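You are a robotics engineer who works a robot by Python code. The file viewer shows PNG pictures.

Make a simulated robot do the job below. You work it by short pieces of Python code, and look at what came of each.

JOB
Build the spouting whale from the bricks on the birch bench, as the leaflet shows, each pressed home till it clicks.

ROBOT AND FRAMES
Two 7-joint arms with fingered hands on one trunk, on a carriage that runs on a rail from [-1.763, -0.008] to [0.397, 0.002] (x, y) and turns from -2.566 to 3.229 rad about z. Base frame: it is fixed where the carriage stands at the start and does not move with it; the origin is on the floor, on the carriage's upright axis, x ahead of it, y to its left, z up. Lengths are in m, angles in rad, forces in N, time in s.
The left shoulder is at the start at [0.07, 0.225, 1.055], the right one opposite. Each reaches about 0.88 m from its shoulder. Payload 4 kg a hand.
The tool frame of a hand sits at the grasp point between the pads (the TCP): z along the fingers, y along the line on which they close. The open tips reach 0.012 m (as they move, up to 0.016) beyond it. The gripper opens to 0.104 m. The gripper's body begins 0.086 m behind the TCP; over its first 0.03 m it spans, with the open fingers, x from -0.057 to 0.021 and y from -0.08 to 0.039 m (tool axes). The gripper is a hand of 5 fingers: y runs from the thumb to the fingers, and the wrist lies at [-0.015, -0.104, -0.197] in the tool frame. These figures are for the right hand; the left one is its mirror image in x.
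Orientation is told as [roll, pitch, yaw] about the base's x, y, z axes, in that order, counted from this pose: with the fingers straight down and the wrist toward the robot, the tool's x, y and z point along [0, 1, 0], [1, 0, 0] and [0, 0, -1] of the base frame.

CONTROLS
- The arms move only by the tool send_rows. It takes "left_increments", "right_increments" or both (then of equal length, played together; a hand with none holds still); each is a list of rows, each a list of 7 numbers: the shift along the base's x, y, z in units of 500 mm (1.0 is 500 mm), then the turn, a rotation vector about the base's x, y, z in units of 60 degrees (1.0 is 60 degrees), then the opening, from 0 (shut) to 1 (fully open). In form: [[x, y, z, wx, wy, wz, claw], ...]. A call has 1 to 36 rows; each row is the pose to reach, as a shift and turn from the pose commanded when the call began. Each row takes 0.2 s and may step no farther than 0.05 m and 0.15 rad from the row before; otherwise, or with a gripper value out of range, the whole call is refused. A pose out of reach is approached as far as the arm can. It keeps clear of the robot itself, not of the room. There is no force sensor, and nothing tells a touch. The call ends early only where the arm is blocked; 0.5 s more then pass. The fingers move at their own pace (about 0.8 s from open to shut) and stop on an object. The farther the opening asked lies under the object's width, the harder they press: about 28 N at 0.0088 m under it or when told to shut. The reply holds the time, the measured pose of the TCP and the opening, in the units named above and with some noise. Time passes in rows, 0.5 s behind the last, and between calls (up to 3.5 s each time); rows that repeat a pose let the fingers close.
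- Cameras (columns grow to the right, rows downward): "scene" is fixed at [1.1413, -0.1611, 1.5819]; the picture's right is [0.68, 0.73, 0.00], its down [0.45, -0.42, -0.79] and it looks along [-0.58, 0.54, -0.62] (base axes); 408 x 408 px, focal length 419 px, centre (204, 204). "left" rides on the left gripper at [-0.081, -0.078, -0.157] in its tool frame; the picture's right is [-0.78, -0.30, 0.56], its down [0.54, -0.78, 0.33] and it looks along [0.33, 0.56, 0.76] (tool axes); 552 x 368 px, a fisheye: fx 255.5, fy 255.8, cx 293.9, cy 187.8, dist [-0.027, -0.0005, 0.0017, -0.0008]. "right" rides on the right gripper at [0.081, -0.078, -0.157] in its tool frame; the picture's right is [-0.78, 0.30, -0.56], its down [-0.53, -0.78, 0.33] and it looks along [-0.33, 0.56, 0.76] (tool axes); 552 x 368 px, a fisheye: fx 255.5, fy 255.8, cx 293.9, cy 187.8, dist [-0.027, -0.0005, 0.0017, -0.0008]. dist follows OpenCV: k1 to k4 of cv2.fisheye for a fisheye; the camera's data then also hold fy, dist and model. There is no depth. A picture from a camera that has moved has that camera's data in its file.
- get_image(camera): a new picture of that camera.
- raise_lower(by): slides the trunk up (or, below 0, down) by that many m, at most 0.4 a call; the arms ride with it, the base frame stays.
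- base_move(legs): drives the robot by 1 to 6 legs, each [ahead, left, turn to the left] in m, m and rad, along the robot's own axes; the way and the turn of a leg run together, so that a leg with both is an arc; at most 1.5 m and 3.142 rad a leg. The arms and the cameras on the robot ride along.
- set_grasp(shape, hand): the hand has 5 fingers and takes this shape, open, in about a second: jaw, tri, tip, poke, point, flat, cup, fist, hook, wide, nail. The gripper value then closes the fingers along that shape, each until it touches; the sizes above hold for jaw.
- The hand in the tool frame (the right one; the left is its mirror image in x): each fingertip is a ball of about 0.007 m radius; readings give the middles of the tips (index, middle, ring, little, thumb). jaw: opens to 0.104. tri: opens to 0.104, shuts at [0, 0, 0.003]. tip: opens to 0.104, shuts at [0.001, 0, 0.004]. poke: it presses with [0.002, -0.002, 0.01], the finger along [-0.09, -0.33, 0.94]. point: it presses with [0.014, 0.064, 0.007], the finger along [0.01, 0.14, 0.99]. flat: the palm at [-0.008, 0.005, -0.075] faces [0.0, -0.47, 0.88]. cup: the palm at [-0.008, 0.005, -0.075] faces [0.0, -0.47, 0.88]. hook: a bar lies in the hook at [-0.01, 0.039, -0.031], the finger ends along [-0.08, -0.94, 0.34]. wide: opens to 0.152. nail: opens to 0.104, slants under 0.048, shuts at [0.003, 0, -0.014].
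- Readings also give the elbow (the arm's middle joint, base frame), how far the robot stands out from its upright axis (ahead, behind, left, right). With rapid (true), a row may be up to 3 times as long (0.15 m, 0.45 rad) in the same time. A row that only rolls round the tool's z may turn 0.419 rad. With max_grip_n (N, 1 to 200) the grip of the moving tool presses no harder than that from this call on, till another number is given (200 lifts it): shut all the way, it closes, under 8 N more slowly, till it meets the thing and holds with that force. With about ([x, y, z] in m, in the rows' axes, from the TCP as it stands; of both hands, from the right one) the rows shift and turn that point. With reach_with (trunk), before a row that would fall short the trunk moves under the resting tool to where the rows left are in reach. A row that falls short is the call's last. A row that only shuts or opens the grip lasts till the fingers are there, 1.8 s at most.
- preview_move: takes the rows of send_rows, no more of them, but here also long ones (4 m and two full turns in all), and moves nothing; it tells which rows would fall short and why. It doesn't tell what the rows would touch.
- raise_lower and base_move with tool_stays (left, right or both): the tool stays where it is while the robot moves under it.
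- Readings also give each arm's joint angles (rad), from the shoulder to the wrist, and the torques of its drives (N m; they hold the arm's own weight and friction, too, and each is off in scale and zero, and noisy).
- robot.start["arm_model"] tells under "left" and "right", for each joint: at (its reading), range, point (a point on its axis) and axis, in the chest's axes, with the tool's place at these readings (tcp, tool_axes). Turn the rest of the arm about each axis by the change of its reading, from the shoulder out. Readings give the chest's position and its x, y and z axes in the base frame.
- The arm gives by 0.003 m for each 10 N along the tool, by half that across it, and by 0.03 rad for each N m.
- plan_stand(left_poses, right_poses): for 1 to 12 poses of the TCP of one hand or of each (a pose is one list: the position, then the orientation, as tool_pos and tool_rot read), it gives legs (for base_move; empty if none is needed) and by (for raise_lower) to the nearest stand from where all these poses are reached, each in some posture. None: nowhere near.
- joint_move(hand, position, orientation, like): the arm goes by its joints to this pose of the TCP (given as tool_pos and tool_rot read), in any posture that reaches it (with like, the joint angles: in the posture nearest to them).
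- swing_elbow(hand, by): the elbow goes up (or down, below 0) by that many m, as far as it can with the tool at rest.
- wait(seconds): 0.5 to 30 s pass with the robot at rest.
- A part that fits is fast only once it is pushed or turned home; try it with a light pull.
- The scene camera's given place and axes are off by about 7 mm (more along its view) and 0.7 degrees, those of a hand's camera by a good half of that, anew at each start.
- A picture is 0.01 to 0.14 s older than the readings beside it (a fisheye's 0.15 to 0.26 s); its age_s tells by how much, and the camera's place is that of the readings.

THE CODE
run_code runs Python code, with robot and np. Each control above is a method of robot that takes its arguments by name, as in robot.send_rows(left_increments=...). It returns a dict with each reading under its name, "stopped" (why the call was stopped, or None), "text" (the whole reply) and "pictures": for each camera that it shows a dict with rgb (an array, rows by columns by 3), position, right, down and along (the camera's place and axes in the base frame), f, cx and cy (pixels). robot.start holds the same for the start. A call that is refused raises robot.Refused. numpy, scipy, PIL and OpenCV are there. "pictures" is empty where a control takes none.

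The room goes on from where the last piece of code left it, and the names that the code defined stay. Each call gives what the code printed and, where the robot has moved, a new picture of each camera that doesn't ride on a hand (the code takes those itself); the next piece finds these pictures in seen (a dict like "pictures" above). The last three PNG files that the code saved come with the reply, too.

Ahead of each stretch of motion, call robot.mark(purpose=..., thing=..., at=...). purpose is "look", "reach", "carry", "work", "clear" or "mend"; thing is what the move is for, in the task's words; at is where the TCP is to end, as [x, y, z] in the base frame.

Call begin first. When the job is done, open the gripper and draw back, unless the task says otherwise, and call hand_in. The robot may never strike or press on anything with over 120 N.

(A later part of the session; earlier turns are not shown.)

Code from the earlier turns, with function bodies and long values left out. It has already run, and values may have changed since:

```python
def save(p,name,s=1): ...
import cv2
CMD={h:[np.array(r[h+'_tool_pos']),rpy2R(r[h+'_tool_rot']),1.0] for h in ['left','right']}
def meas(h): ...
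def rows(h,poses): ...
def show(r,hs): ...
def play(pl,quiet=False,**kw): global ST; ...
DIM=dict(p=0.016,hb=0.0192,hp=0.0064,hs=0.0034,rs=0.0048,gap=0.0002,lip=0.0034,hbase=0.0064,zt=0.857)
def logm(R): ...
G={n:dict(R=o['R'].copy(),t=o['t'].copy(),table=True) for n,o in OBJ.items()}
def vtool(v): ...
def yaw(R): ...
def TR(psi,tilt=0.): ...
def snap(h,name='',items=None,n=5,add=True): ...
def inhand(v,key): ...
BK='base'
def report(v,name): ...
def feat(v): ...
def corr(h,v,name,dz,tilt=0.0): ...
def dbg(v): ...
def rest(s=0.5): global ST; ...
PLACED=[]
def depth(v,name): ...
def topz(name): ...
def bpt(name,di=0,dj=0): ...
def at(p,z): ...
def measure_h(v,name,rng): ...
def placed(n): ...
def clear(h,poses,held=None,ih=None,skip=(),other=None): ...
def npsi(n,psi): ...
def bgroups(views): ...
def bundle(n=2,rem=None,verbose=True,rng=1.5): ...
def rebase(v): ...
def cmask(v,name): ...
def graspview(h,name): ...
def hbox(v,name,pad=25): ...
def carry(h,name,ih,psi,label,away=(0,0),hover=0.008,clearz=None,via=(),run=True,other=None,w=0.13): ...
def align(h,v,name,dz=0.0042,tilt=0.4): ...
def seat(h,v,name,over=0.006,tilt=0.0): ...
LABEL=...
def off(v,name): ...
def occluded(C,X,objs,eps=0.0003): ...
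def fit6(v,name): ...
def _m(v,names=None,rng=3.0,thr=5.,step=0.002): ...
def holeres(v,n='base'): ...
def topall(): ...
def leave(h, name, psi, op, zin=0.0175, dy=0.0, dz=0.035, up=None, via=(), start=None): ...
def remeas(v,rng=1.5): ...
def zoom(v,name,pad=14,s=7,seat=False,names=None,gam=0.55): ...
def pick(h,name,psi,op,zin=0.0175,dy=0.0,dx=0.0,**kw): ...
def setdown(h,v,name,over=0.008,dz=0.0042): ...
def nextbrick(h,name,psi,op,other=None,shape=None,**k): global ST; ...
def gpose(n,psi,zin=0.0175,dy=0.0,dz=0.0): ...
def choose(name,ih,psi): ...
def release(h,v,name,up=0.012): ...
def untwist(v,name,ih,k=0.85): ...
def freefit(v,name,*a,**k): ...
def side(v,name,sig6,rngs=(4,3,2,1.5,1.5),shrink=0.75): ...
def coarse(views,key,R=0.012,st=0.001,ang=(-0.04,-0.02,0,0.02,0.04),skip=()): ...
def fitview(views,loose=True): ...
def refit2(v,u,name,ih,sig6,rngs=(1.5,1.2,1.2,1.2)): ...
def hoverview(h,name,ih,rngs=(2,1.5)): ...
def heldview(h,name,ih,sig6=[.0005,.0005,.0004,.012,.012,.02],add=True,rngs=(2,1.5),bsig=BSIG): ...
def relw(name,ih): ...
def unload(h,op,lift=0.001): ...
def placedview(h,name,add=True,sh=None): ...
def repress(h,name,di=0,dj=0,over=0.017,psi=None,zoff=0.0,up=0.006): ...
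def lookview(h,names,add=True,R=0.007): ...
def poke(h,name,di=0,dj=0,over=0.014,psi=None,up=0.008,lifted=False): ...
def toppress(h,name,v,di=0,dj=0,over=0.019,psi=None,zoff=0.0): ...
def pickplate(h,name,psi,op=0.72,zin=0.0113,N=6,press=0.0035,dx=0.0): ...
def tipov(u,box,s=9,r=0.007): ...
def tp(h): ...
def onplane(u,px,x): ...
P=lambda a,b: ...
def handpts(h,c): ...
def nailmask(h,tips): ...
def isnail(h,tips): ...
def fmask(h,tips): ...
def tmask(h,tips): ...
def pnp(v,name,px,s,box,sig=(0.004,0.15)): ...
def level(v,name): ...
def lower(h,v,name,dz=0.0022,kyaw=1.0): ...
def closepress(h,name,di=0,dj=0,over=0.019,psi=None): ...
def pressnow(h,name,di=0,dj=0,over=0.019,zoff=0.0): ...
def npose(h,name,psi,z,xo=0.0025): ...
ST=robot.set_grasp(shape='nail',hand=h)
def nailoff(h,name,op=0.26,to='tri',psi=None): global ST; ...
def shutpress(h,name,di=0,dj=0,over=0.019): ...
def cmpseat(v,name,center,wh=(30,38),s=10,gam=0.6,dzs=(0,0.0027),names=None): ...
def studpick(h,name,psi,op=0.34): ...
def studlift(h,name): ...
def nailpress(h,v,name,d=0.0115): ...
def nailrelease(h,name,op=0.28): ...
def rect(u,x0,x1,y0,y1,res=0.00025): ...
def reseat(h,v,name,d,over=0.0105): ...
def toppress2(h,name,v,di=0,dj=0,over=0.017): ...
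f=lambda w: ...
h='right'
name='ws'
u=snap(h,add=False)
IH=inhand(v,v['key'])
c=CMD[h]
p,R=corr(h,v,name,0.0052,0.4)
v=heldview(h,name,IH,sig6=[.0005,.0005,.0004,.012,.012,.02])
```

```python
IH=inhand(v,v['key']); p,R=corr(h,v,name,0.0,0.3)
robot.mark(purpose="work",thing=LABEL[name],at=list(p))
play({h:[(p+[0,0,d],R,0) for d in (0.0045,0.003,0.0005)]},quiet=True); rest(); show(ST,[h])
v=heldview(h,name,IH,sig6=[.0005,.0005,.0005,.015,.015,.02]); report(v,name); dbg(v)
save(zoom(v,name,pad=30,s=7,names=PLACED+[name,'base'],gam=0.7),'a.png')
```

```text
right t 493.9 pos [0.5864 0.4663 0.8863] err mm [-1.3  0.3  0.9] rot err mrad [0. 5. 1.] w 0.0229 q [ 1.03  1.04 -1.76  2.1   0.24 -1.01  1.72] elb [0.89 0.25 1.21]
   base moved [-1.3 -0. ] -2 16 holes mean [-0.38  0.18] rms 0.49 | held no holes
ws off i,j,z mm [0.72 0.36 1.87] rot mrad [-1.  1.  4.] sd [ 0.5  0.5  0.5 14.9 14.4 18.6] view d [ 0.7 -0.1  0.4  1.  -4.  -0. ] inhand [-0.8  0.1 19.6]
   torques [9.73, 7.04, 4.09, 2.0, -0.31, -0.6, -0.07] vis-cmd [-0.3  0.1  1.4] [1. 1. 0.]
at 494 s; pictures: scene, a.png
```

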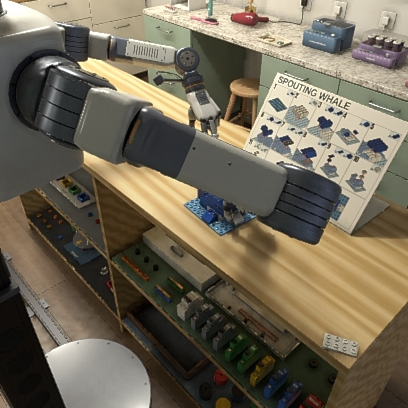

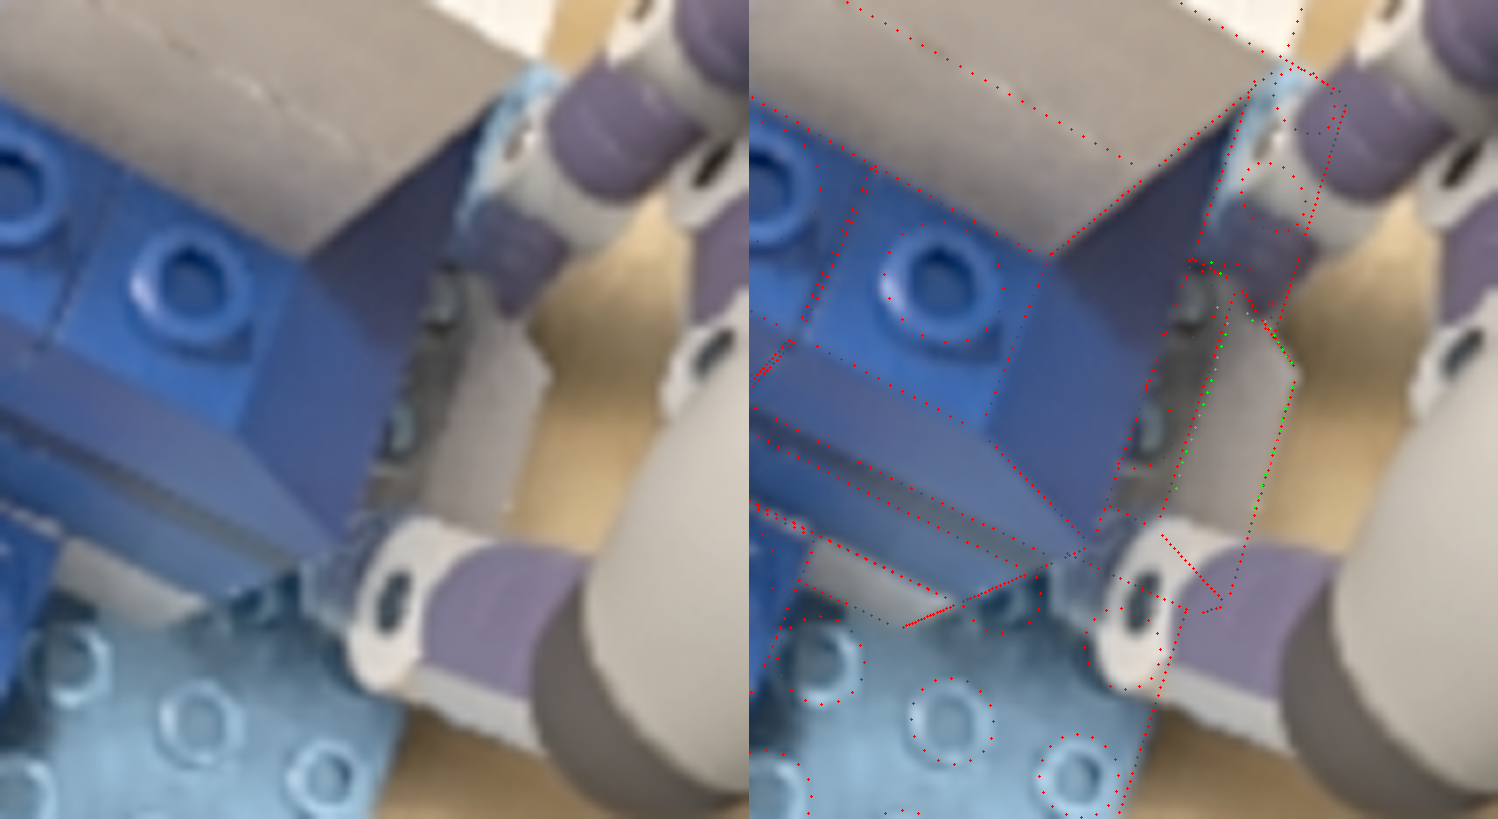

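```python
IH=inhand(v,v['key']); c=CMD[h]; z1=meas(h)[0][2]
play({h:[(c[0]-[0,0,d],c[1],0) for d in (0.003,0.006,0.009,0.0115)]},quiet=True); rest(); show(ST,[h]); tp(h); print('sank',round((z1-meas(h)[0][2])*1000,1))
v=heldview(h,name,IH,sig6=[.001,.001,.002,.03,.03,.03]); report(v,name); dbg(v); depth(v,name)
save(cmpseat(v,name,bpt(name,0.004,0)+[0,0,0.012],wh=(24,36),s=11,gam=0.8),'a.png')
r=robot.get_image(camera='scene'); a=r['pictures']['scene']['rgb']; save(cv2.resize(a[175:245,185:275],None,fx=10,fy=10,interpolation=cv2.INTER_CUBIC),'c.png')
```

```text
right t 495.3 pos [0.5854 0.4656 0.8816] err mm [-2.3 -0.4  7.7] rot err mrad [10.  5. -0.] w 0.0229 q [ 1.01  1.03 -1.76  2.08  0.22 -1.    1.73] elb [0.89 0.25 1.21]
  t 495.3 w 0.0229 [[1.5, 18.2, 4.1], [-7.6, -2.3, -57.8], [0.9, -21.1, 1.7]] z 0.8816
sank 4.7
   base moved [-1.3 -0.4] -3 17 holes mean [-0.4   0.16] rms 0.47 | held no holes
ws off i,j,z mm [ 0.69  0.88 -1.78] rot mrad [10.  9.  1.] sd [ 0.8  0.8  1.5 29.1 24.1 26. ] view d [-0.5 -0.   0.5  0.4 -2.9  0. ] inhand [-1.2  0.2 18.5]
   torques [5.36, 5.81, 0.11, -0.41, 0.7, -0.54, -0.18] vis-cmd [-2.1 -0.2  8.2] [10.  3. -1.]
   depth: centre -0.11 corners {(16, -16): -0.5, (-16, -16): 0.1, (16, 16): -0.3, (-16, 16): 0.2} sd [ 0.4 40.7 21.3]
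at 495 s; pictures: scene, a.png, c.png
```

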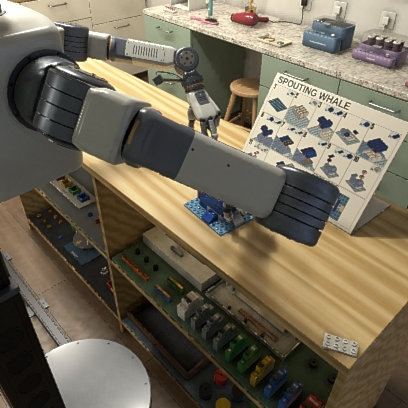

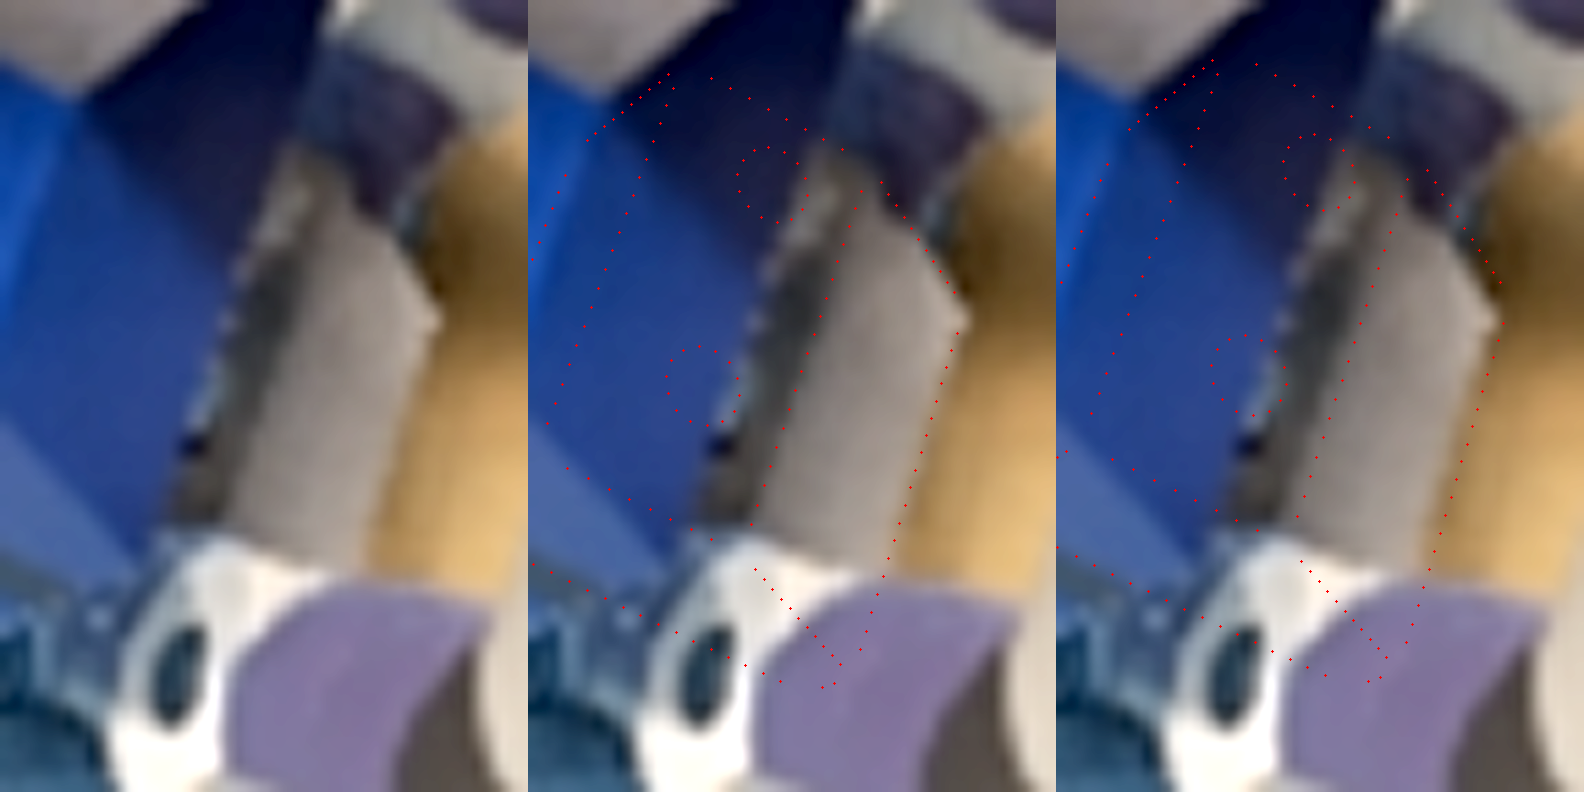

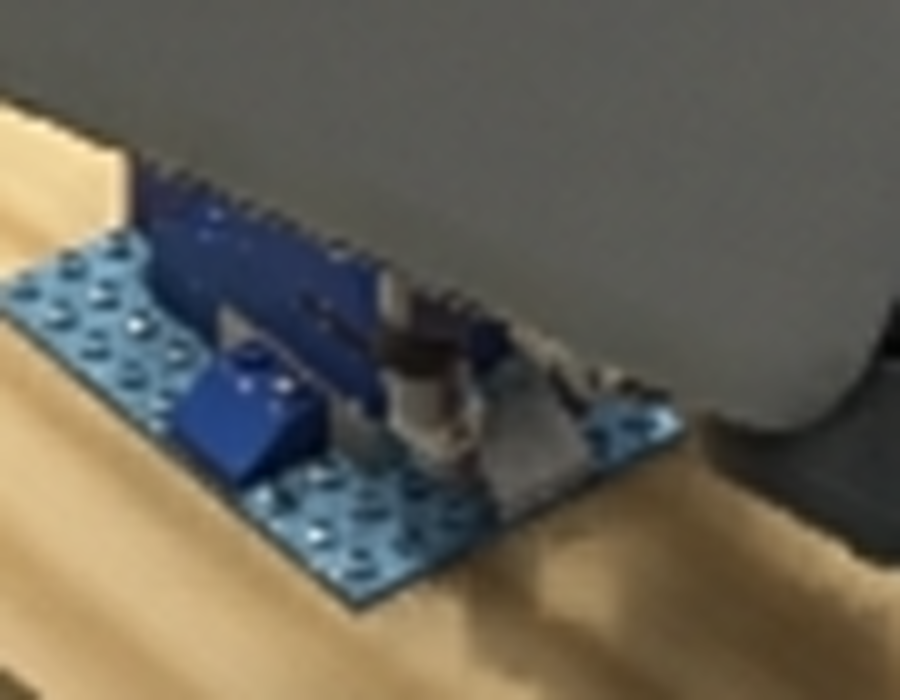

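```python
c=CMD[h]; z=meas(h)[0][2]; v0=v
robot.mark(purpose="work",thing=LABEL[name],at=list(at(c[0],z+0.004)))
play({h:[(at(c[0],(z+c[0][2])/2),c[1],0),(at(c[0],z+0.0015),c[1],0),(at(c[0],z+0.006),c[1],0)]},quiet=True); rest(); show(ST,[h])
u=snap(h,add=False)
b=[200,170,340,300]
f=lambda w: (255*(cv2.resize(np.clip(w['pic']['rgb'][b[1]:b[3],b[0]:b[2]],0,255),None,fx=6,fy=6,interpolation=cv2.INTER_CUBIC).clip(0,255)/255.)**0.7).astype(np.uint8)
save(np.hstack([f(v0),f(u)]),'a.png')
```

```text
right t 497.0 pos [0.5869 0.4644 0.8879] err mm [-0.8 -1.6  0.3] rot err mrad [ 2.  3. -2.] w 0.0226 q [ 1.02  1.04 -1.75  2.1   0.24 -1.02  1.71] elb [0.89 0.25 1.21]
at 497 s; pictures: scene, a.png
```

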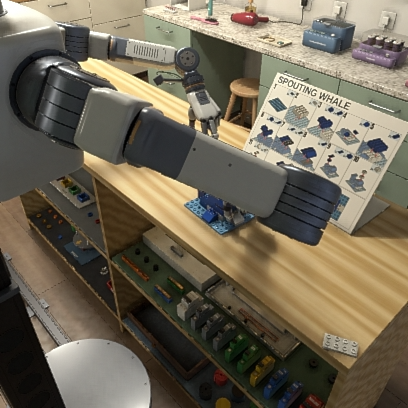

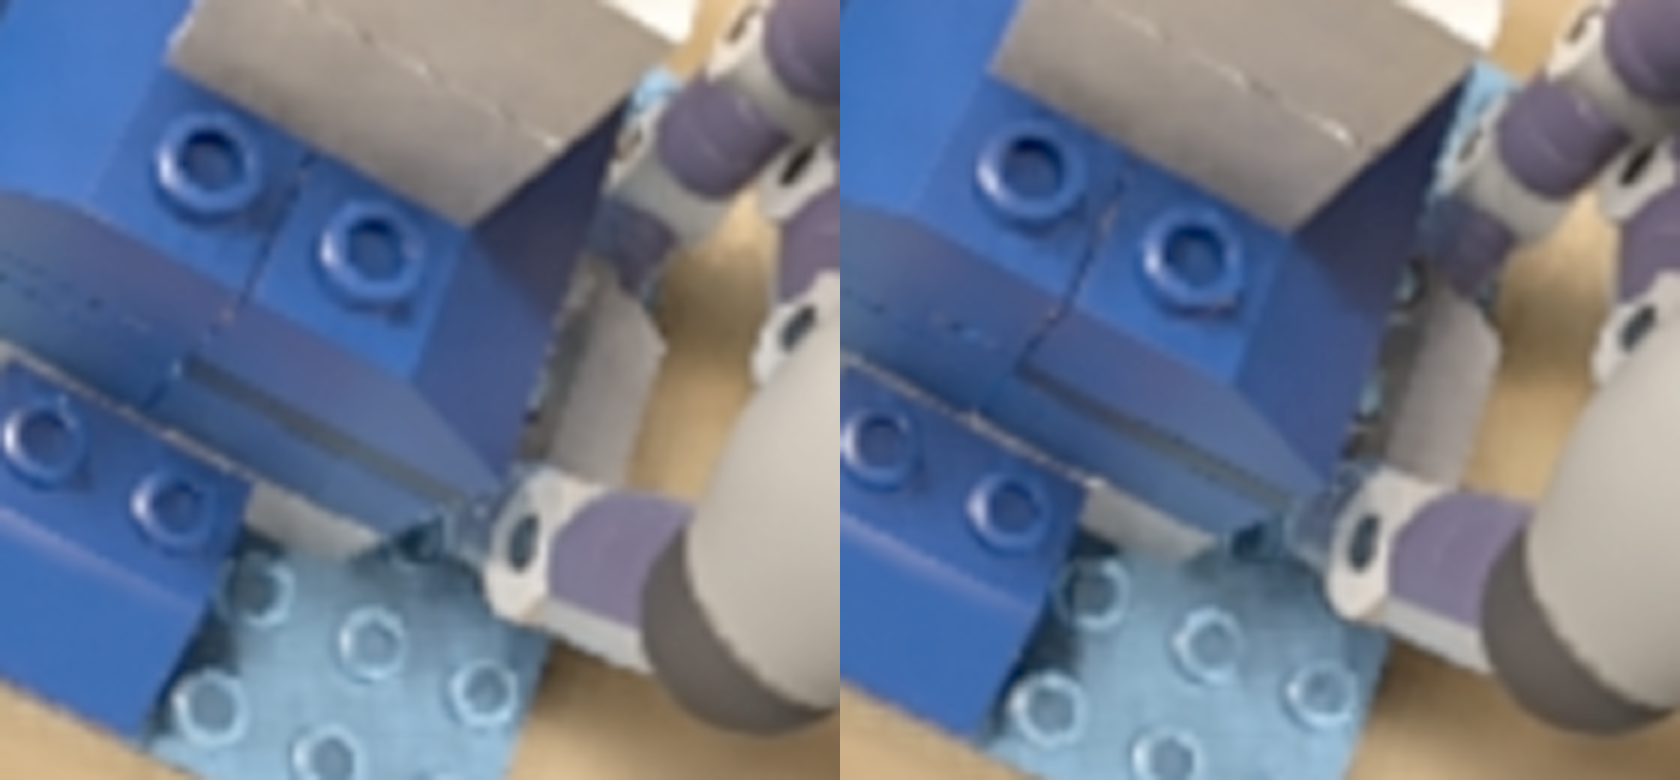

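```python
import types
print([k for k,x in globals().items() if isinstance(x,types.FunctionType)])
for psi in (2.045,):
    p,R=npose('right','wp',psi,0.04); p2,_=npose('right','wp',psi,0.0)
    print(robot.preview_move(right_increments=rows('right',[(CMD['right'][0]+[0.02,0,0.05],CMD['right'][1],0.5),(p,R,0.5),(p2,R,0.5),(at(p2,1.0),R,0.5),(bpt('wp')+[0,0,0.02],TR(3.06),0.5),(bpt('wp')-[0,0,0.01],TR(3.06),0.5)]))['text'])
```

```text
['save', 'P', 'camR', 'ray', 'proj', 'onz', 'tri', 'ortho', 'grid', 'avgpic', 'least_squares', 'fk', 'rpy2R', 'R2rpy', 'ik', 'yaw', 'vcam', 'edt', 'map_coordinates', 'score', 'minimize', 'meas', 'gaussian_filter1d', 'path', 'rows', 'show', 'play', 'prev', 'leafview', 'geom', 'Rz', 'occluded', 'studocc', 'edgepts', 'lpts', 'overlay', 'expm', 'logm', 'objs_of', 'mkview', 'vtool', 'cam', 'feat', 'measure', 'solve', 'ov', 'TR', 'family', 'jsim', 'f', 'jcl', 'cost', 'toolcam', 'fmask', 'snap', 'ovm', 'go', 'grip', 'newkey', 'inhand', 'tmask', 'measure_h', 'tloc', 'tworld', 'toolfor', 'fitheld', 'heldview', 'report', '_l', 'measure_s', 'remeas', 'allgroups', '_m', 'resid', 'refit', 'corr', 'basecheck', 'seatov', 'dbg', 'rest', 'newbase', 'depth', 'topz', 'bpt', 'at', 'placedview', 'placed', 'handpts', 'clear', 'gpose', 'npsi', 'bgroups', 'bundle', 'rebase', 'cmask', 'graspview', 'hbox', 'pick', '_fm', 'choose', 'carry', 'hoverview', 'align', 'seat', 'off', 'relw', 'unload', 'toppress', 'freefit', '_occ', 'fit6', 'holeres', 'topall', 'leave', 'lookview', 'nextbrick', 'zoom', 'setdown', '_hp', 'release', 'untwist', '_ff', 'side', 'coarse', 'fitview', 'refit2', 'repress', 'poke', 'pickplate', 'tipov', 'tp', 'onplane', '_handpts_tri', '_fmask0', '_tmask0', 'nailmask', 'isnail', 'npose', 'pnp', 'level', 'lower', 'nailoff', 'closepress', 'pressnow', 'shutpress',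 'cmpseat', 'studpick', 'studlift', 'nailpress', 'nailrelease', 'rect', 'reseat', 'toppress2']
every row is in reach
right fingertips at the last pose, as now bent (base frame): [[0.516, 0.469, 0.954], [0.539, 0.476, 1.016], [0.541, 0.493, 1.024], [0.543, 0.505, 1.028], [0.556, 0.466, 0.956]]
at 497 s; pictures: scene
```

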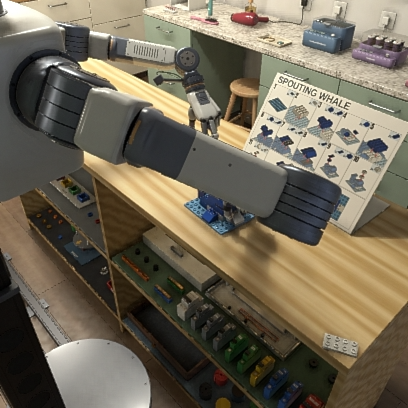

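```python
c=CMD[h]; op=relw(name,inhand(v0,v0['key'])); zs=z+0.001; placed(name); ex_=G[BK]['R'][:,0]
st=[(at(c[0],z+0.003),c[1],0),(at(c[0],zs),c[1],0),(at(c[0],zs),c[1],0),(at(c[0],zs),c[1],op),(at(c[0],zs),c[1],op),(at(c[0]+0.004*ex_,zs+0.008),c[1],op),(at(c[0]+0.02*ex_,zs+0.022),c[1],op)]
robot.mark(purpose="clear",thing=LABEL[name],at=list(st[-1][0]))
name='wp'
vr=nextbrick('right','wp',2.045,0.9,start=st,zin=0.0115,dz=0.032,up=DIM['zt']+0.062,shape='nail')
if vr:
    save(vr['pic']['rgb'],'b.png'); save(zoom(vr,'wp',gam=0.9),'a.png')
    vl=lookview('left',[],add=False); save(zoom(vl,'base',pad=40,s=4,names=PLACED+['base']),'c.png')
```

```text
right 13 rows, clearance mm: [('ws', np.float64(12.5), 0), ('base', np.float64(27.3), 0), ('table', np.float64(31.5), 11), ('kp', np.float64(33.3), 0)] other 205
[[-0.0002, 0.0582, 0.003], [-0.0076, -0.0039, -0.0478], [-0.0253, -0.0078, -0.0562], [-0.0356, -0.0086, -0.0621], [-0.0002, -0.0583, 0.001]]
right t 503.0 pos [0.9741 0.3553 0.903 ] err mm [-1.6  0.3  0.4] rot err mrad [-3. -0. -4.] w 0.0964 q [ 1.33  1.76 -2.08  1.5   2.64 -0.53 -1.52] elb [0.95 0.05 1.31]
view d [ 0.1 -0.   0.1  0.1  0.1  0. ] base moved [0. 0.] 0 no holes {'wp': ([-0.3, 0.0], -4)}
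   coarse base_503.0 [ 0. -7.] 0.03
view d [-0.2  0.8  0.1  0.7  1.1  0.1] base moved [-0.1 -4.6] 73 no holes {}
at 503 s; pictures: scene, b.png, a.png, c.png
```

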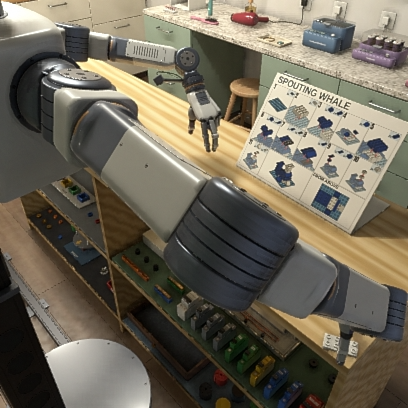

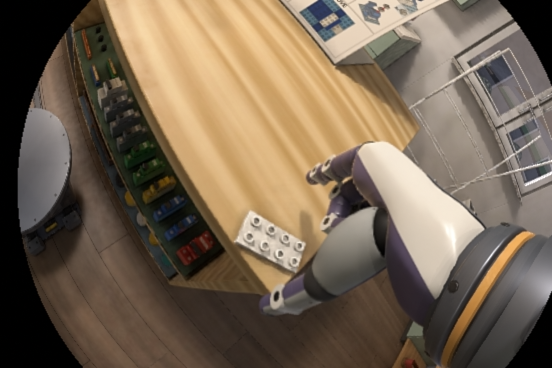

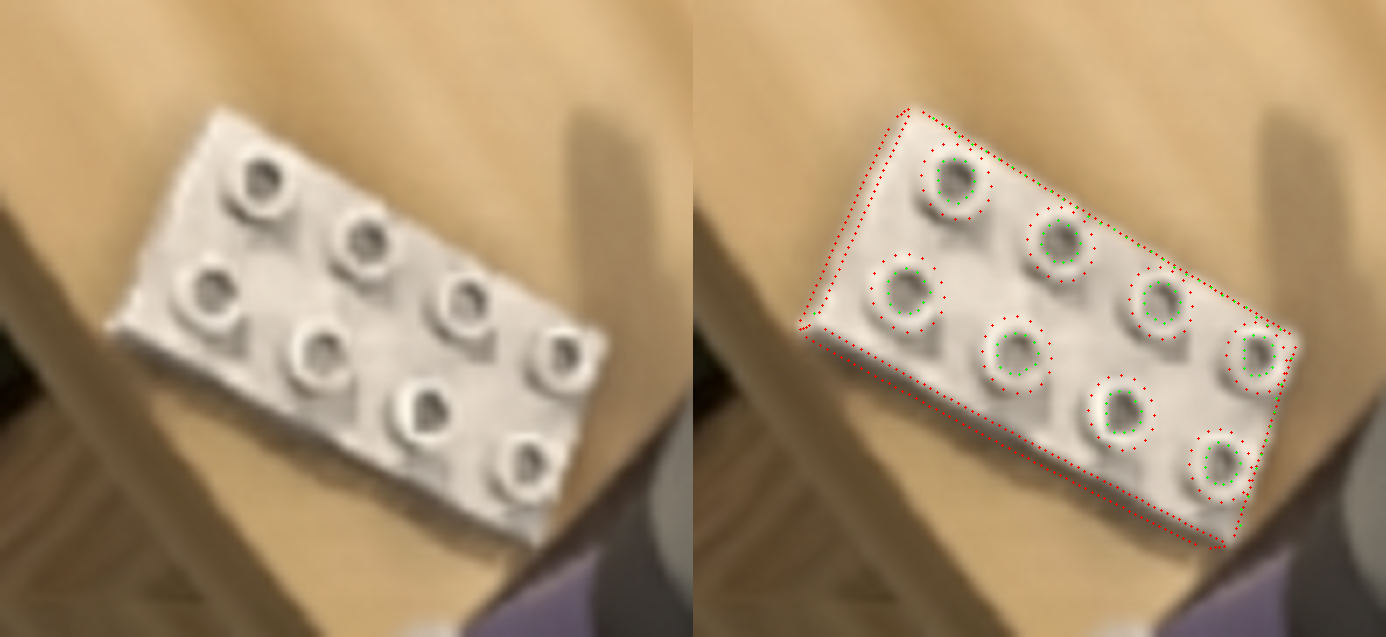

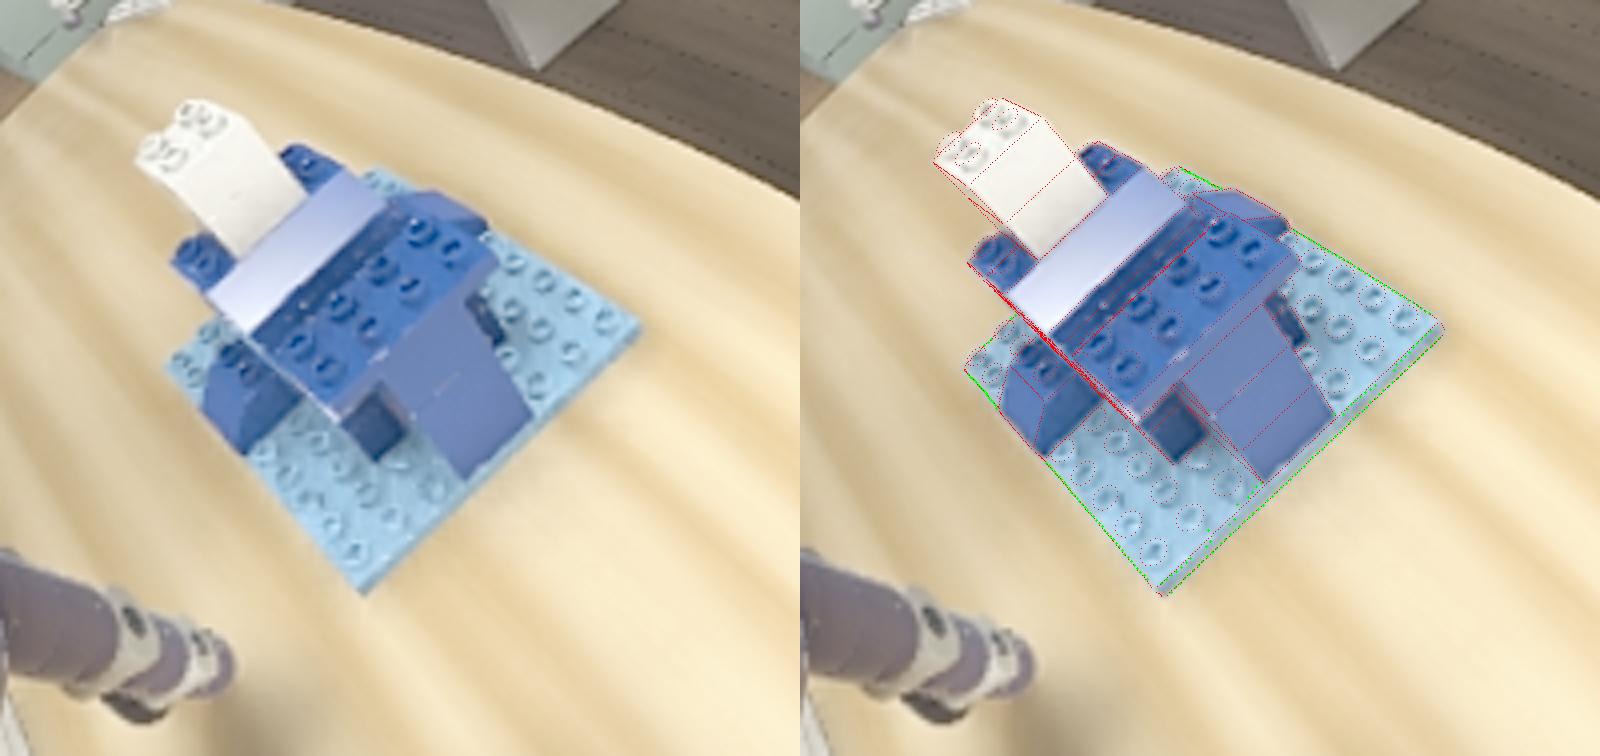

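```python
print(G[BK]['t'],yaw(G[BK]['R']))
v,IH=studpick('right','wp',2.045)
if v: save(zoom(v,'wp',gam=0.9),'a.png')
```

```text
[0.5198 0.4657 0.8591] -0.004027750765987305
  t 505.6 w 0.0350 [[1.8, 24.5, -14.3], [-7.8, -4.1, -47.1], [1.7, -26.3, -15.4]] z 0.8751
view d [-0.   0.1  0.5  0.1  0.1 -0. ] base moved [0. 0.] 0 no holes {'wp': ([0.0, -0.3], 2)}
right t 506.7 pos [0.9786 0.3558 0.8614] err mm [0.8 0.4 2.1] rot err mrad [-3. -0. -2.] w 0.035 q [ 1.59  1.67 -2.46  1.39  2.88 -0.51 -1.74] elb [0.95 0.07 1.29]
  arrival error in tool axes [-0.2 -0.6 -2.4]
right t 506.9 pos [0.9785 0.3558 0.8614] err mm [0.7 0.4 2.1] rot err mrad [-3. -0. -2.] w 0.035 q [ 1.59  1.67 -2.46  1.39  2.88 -0.5  -1.74] elb [0.95 0.07 1.29]
  t 508.8 w 0.0151 [[2.2, 13.9, -13.6], [-8.4, -3.9, -54.1], [3.0, -17.0, -14.9]] z 0.8614
  t 509.3 w 0.0151 [[2.2, 13.9, -13.6], [-7.9, -3.6, -57.3], [3.0, -17.0, -14.9]] z 0.8614
wp moved [ 0.7 -0.5 -0. ] [ -1.   1. -27.] inhand [ 2.3 -0.6  3. ] view d [-0.   0.   0.4  0.1 -0.   0. ] tips [[2.0, 14.0, -14.0], [-8.0, -4.0, -57.0], [3.0, -17.0, -15.0]]
   torques [3.55, -0.12, 4.05, -0.91, 0.42, -0.31, 0.0] vis-cmd [ 0.5 -0.5  2.8] [-3. -0. -0.]
at 509 s; pictures: scene, a.png
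```

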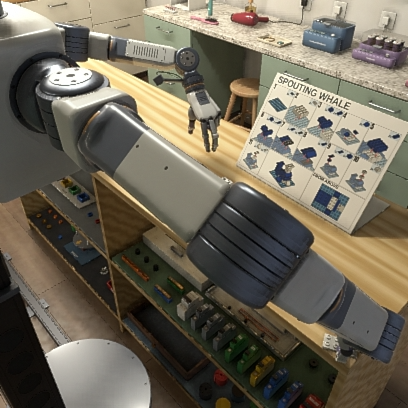

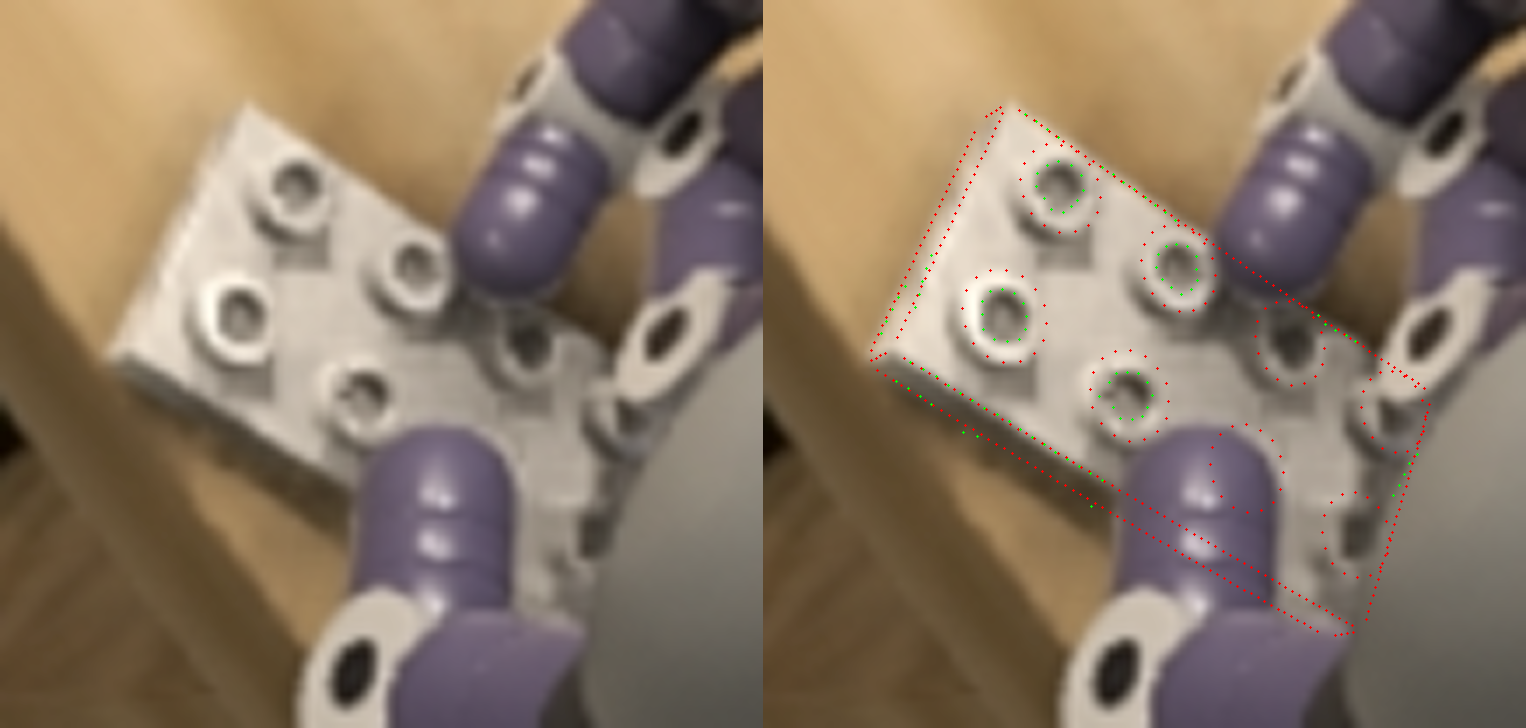

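```python
print(ST['stopped']); print(ST['text'][:200]); print([j['range'] for j in robot.start['arm_model']['right']['joints']] if 'joints' in robot.start['arm_model']['right'] else robot.start['arm_model']['right'].keys())
c=CMD[h]
print(robot.preview_move(right_increments=rows(h,[(c[0]+[0,0,-0.002],c[1],0)]))['text'])
print(robot.preview_move(right_increments=rows(h,[(c[0]+[0,0,d],c[1],0) for d in (0.005,0.012,0.02)]))['text'])
```

```text
None
time_s: 509.3
left_tool_pos: [0.3276, 0.5743, 0.9601]
left_tool_rot: [-0.005, 0.001, -0.195]
left_gripper_width: 0.1012
left_shape: tri
left_fingertips: [[-0.0082, 0.0558, 0.0035], [0.0079, 0.0591, 0.
dict_keys(['at', 'range', 'point', 'axis', 'slides', 'tcp', 'tool_axes'])
every row is in reach
right fingertips at the last pose, as now bent (base frame): [[0.969, 0.366, 0.872], [0.986, 0.356, 0.916], [1.002, 0.361, 0.922], [1.013, 0.365, 0.928], [0.983, 0.338, 0.874]]
every row is in reach
right fingertips at the last pose, as now bent (base frame): [[0.969, 0.366, 0.894], [0.986, 0.356, 0.938], [1.002, 0.361, 0.944], [1.013, 0.365, 0.95], [0.983, 0.338, 0.896]]
at 509 s; pictures: scene
```

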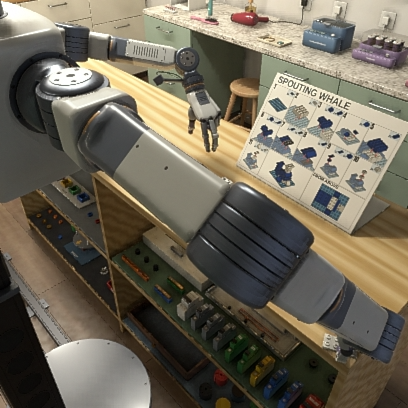

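```python
print(np.round(robot.start['arm_model']['right']['range'],2).tolist())
c=CMD[h]; play({h:[(c[0]+[0,0,-0.0025],c[1],0)]*2}); tp(h)
v,IH=graspview(h,name); dbg(v)
CMD[h][0]=vtool(v)[0]-[0,0,0.001]
ok=studlift(h,name); print(ok); rest()
v=heldview(h,name,IH,sig6=[.002,.002,.002,.06,.06,.06],rngs=(3,2)); IH2=inhand(v,v['key']); print(np.round(IH2[0]*1000,1),np.round(logm(IH2[1]@IH[1].T)*1000)); save(zoom(v,name,gam=0.9),'a.png'); dbg(v); show(ST,[h])
```

```text
[[-1.15, 2.97], [-0.4, 2.57], [-2.57, 2.57], [0.03, 2.51], [-2.86, 2.86], [-2.01, 2.01], [-3.0, 3.0]]
right t 509.9 pos [0.9785 0.3557 0.8612] err mm [0.7 0.3 4.4] rot err mrad [-2.  2. -2.] w 0.0153 q [ 1.62  1.67 -2.48  1.39  2.88 -0.51 -1.74] elb [0.95 0.07 1.3 ]
  t 509.9 w 0.0153 [[2.2, 13.9, -13.6], [-7.9, -3.6, -57.3], [3.0, -17.0, -14.9]] z 0.8612
wp moved [ 0.  0. -0.] [-1.  1. -3.] inhand [ 2.2 -0.6  2.9] view d [-0.  -0.   0.4  0.1 -0.   0. ] tips [[2.0, 14.0, -14.0], [-8.0, -4.0, -57.0], [3.0, -17.0, -15.0]]
   torques [4.04, 0.54, 3.93, -0.92, 0.29, -0.41, -0.01] vis-cmd [ 0.4 -0.6  5.1] [-2.  1. -0.]
  t 510.9 w 0.0152 [[2.2, 13.9, -13.6], [-7.9, -3.6, -57.3], [3.0, -17.0, -14.9]] z 0.8791
True
   coarse base_511.4 [-7. -7.] -0.03
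   base moved [0. 0.] 0 no holes | held 4 holes mean [-0.32 -0.24] rms 0.53
[ 1.9 -0.1  3.7] [ 4. 10. -4.]
   torques [4.17, 0.84, 5.06, -1.02, 0.47, -0.21, 0.0] vis-cmd [-1.2 -1.1 -1.5] [-3.  2. -2.]
right t 511.4 pos [0.9774 0.3543 0.8791] err mm [-0.8 -0.5 -1.8] rot err mrad [-4.  1. -2.] w 0.0152 q [ 1.56  1.73 -2.35  1.44  2.7  -0.52 -1.6 ] elb [0.95 0.05 1.3 ]
at 511 s; pictures: scene, a.png
```

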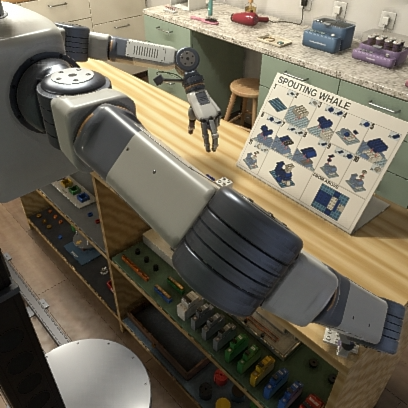

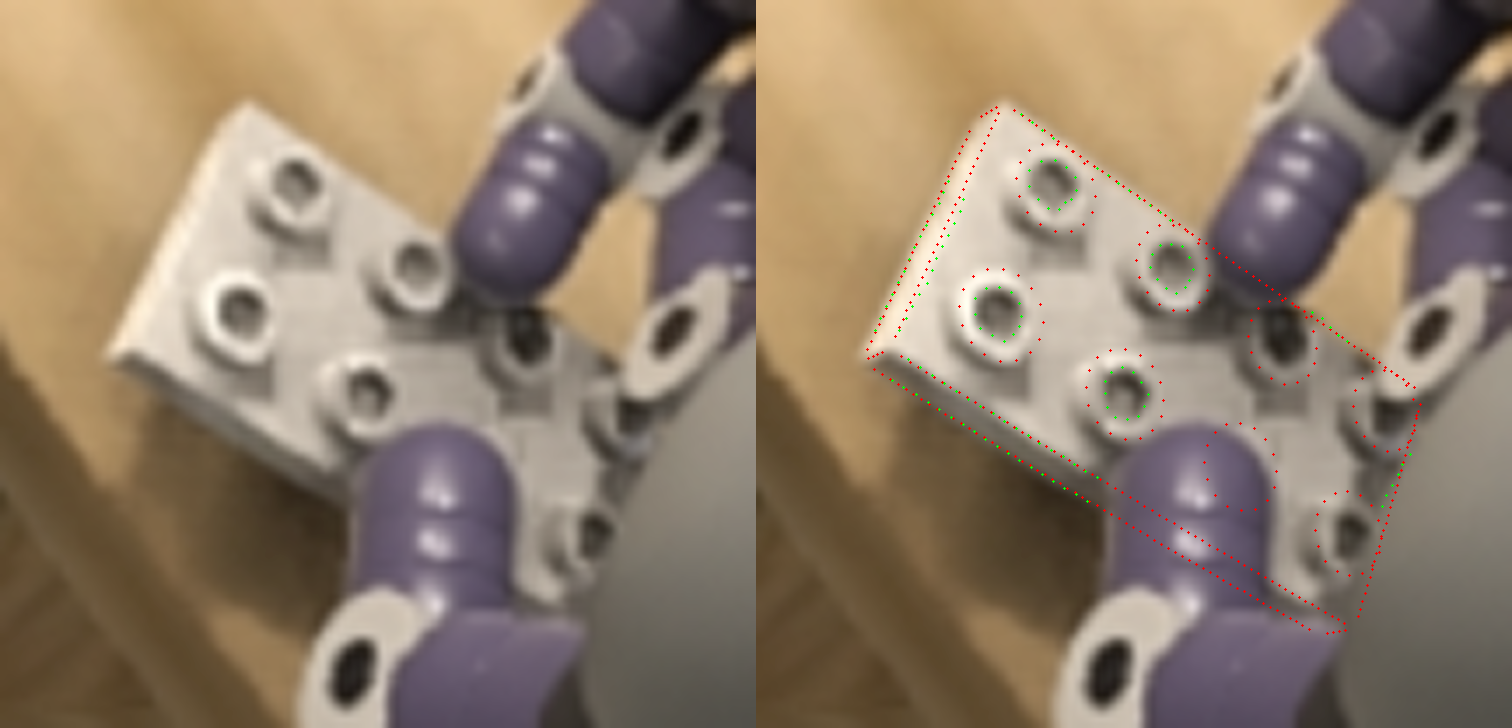

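```python
rebase(v); IH=((IH[0]+IH2[0])/2,IH[1])
vl=lookview('left',[],add=False); print(G[BK]['t'],yaw(G[BK]['R']))
v=carry(h,name,IH,3.138,LABEL[name],hover=0.009,clearz=0.13,via=[((0.88,0.395,0.945),2.08),((0.72,0.44,0.99),2.5)])
if v: tp(h); save(zoom(v,name,pad=34,s=5,names=PLACED+[name,'base'],gam=0.8),'a.png')
```

```text
view d [-0.   0.3  0.   0.1  0.7  0.4] base moved [ 0.3 -0.5] 2 no holes {}
[0.5201 0.4652 0.8591] -0.0024783692988341573
right 17 rows, clearance mm: [('w22a', np.float64(4.6), 15), ('w22b', np.float64(23.8), 15), ('table', np.float64(30.3), 0), ('s24c', np.float64(43.0), 15)] other 128
right t 515.5 pos [0.5349 0.4693 0.9786] err mm [-0.8  2.  -1.6] rot err mrad [10.  3. -2.] w 0.0146 q [ 1.37  0.99 -1.73  1.85  1.89 -0.82 -0.93] elb [0.87 0.29 1.27]
   base moved [ 0.4 -0.8] 0 9 holes mean [ 0.14 -0.02] rms 0.42 | held 2 holes mean [-0.13 -0.01] rms 0.18
wp off i,j,z mm [-1.37  2.93  8.3 ] rot mrad [ 9.  8. 10.] sd [ 0.8  0.8  0.4 11.1 12.4 11.3] view d [-0.2 -0.1 -0.  -0.7 -0.3 -0. ] inhand [ 1.9 -0.4  3.3]
   torques [14.05, 3.08, 6.39, 1.05, 0.51, 0.24, 0.04] vis-cmd [-1.   1.9 -0.7] [ 9.  3. -0.]
  t 515.5 w 0.0146 [[2.2, 13.9, -13.6], [-7.9, -3.6, -57.3], [2.5, -17.0, -14.1]] z 0.9786
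at 516 s; pictures: scene, a.png
```

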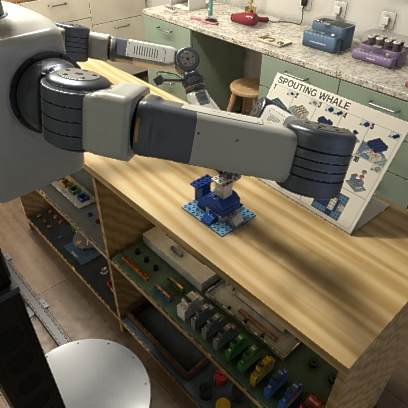

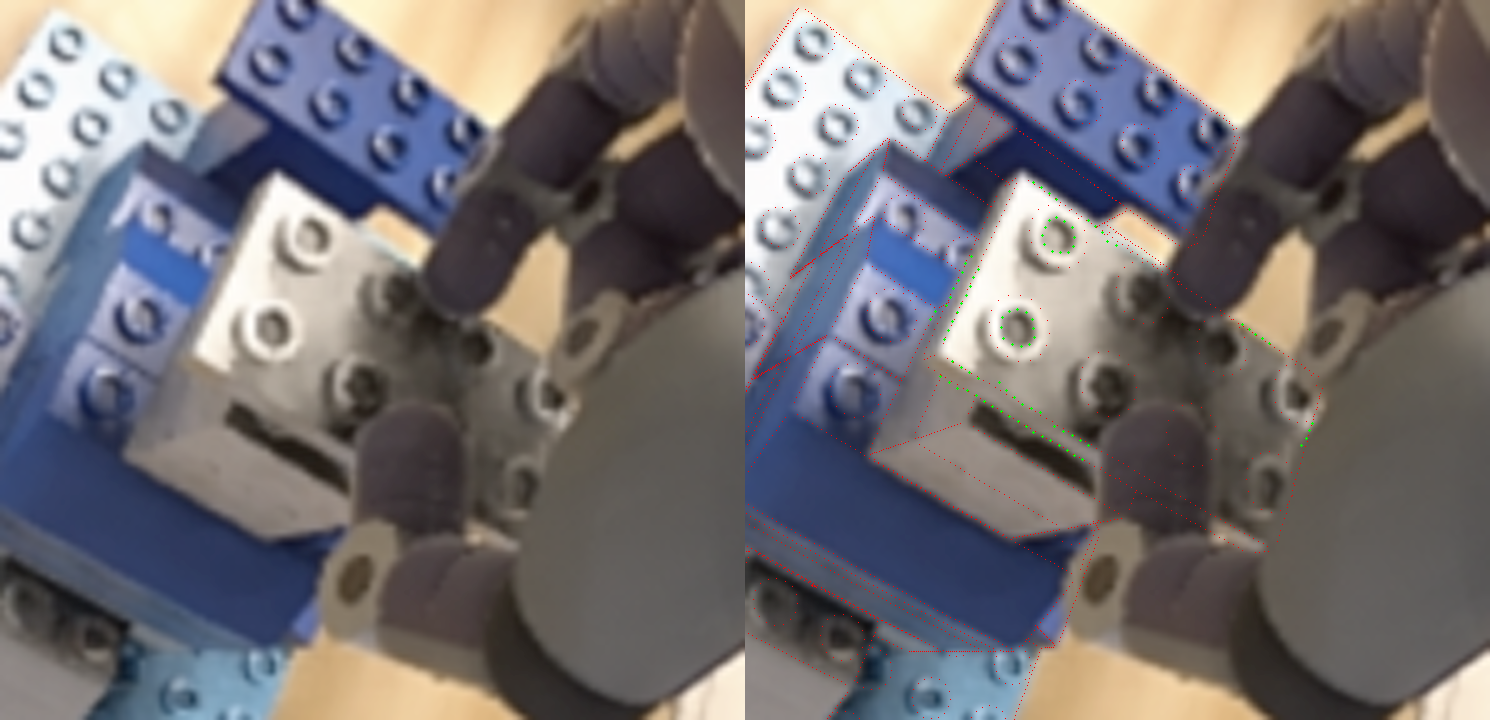

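```python
v=align(h,v,name,dz=0.0056,tilt=0.0); tp(h)
u=side(v,name,[.002,.002,.002,.05,.05,.05],rngs=(2,1.5,1.5))
save(zoom(v,name,pad=20,s=6,gam=0.8,names=PLACED+[name]),'a.png'); save(zoom(u,name,pad=16,s=9,gam=1.2,names=PLACED+[name]),'b.png')
```

```text
base moved [0.2 0.7] 1 11 holes mean [ 0.26 -0.17] rms 0.55 | held 2 holes mean [-0.13 -0.  ] rms 0.16
wp off i,j,z mm [ 0.07 -0.31  5.33] rot mrad [10. 12.  8.] sd [ 0.8  0.8  0.4 11.2 12.2 11.2] view d [ 0.  -0.1 -0.1  0.7 -0.1 -0. ] inhand [ 1.9 -0.4  3.3]
   torques [13.3, 2.44, 6.47, 1.12, 0.5, 0.25, 0.03] vis-cmd [ 0.3  0.4 -0.3] [ 1. -0.  9.]
  t 516.7 w 0.0146 [[2.2, 13.9, -13.6], [-7.9, -3.6, -57.3], [2.5, -17.0, -14.1]] z 0.9769
wp off i,j,z mm [ 0.48 -0.6   6.08] rot mrad [ 3. 16. 11.] sd [ 0.8  0.8  0.5 14.5 19.7 11.3] view d [-0.1 -0.2 -0.   0.4  0.2 -0.5] inhand [ 2.2 -0.7  2.6]
at 517 s; pictures: scene, a.png, b.png
```

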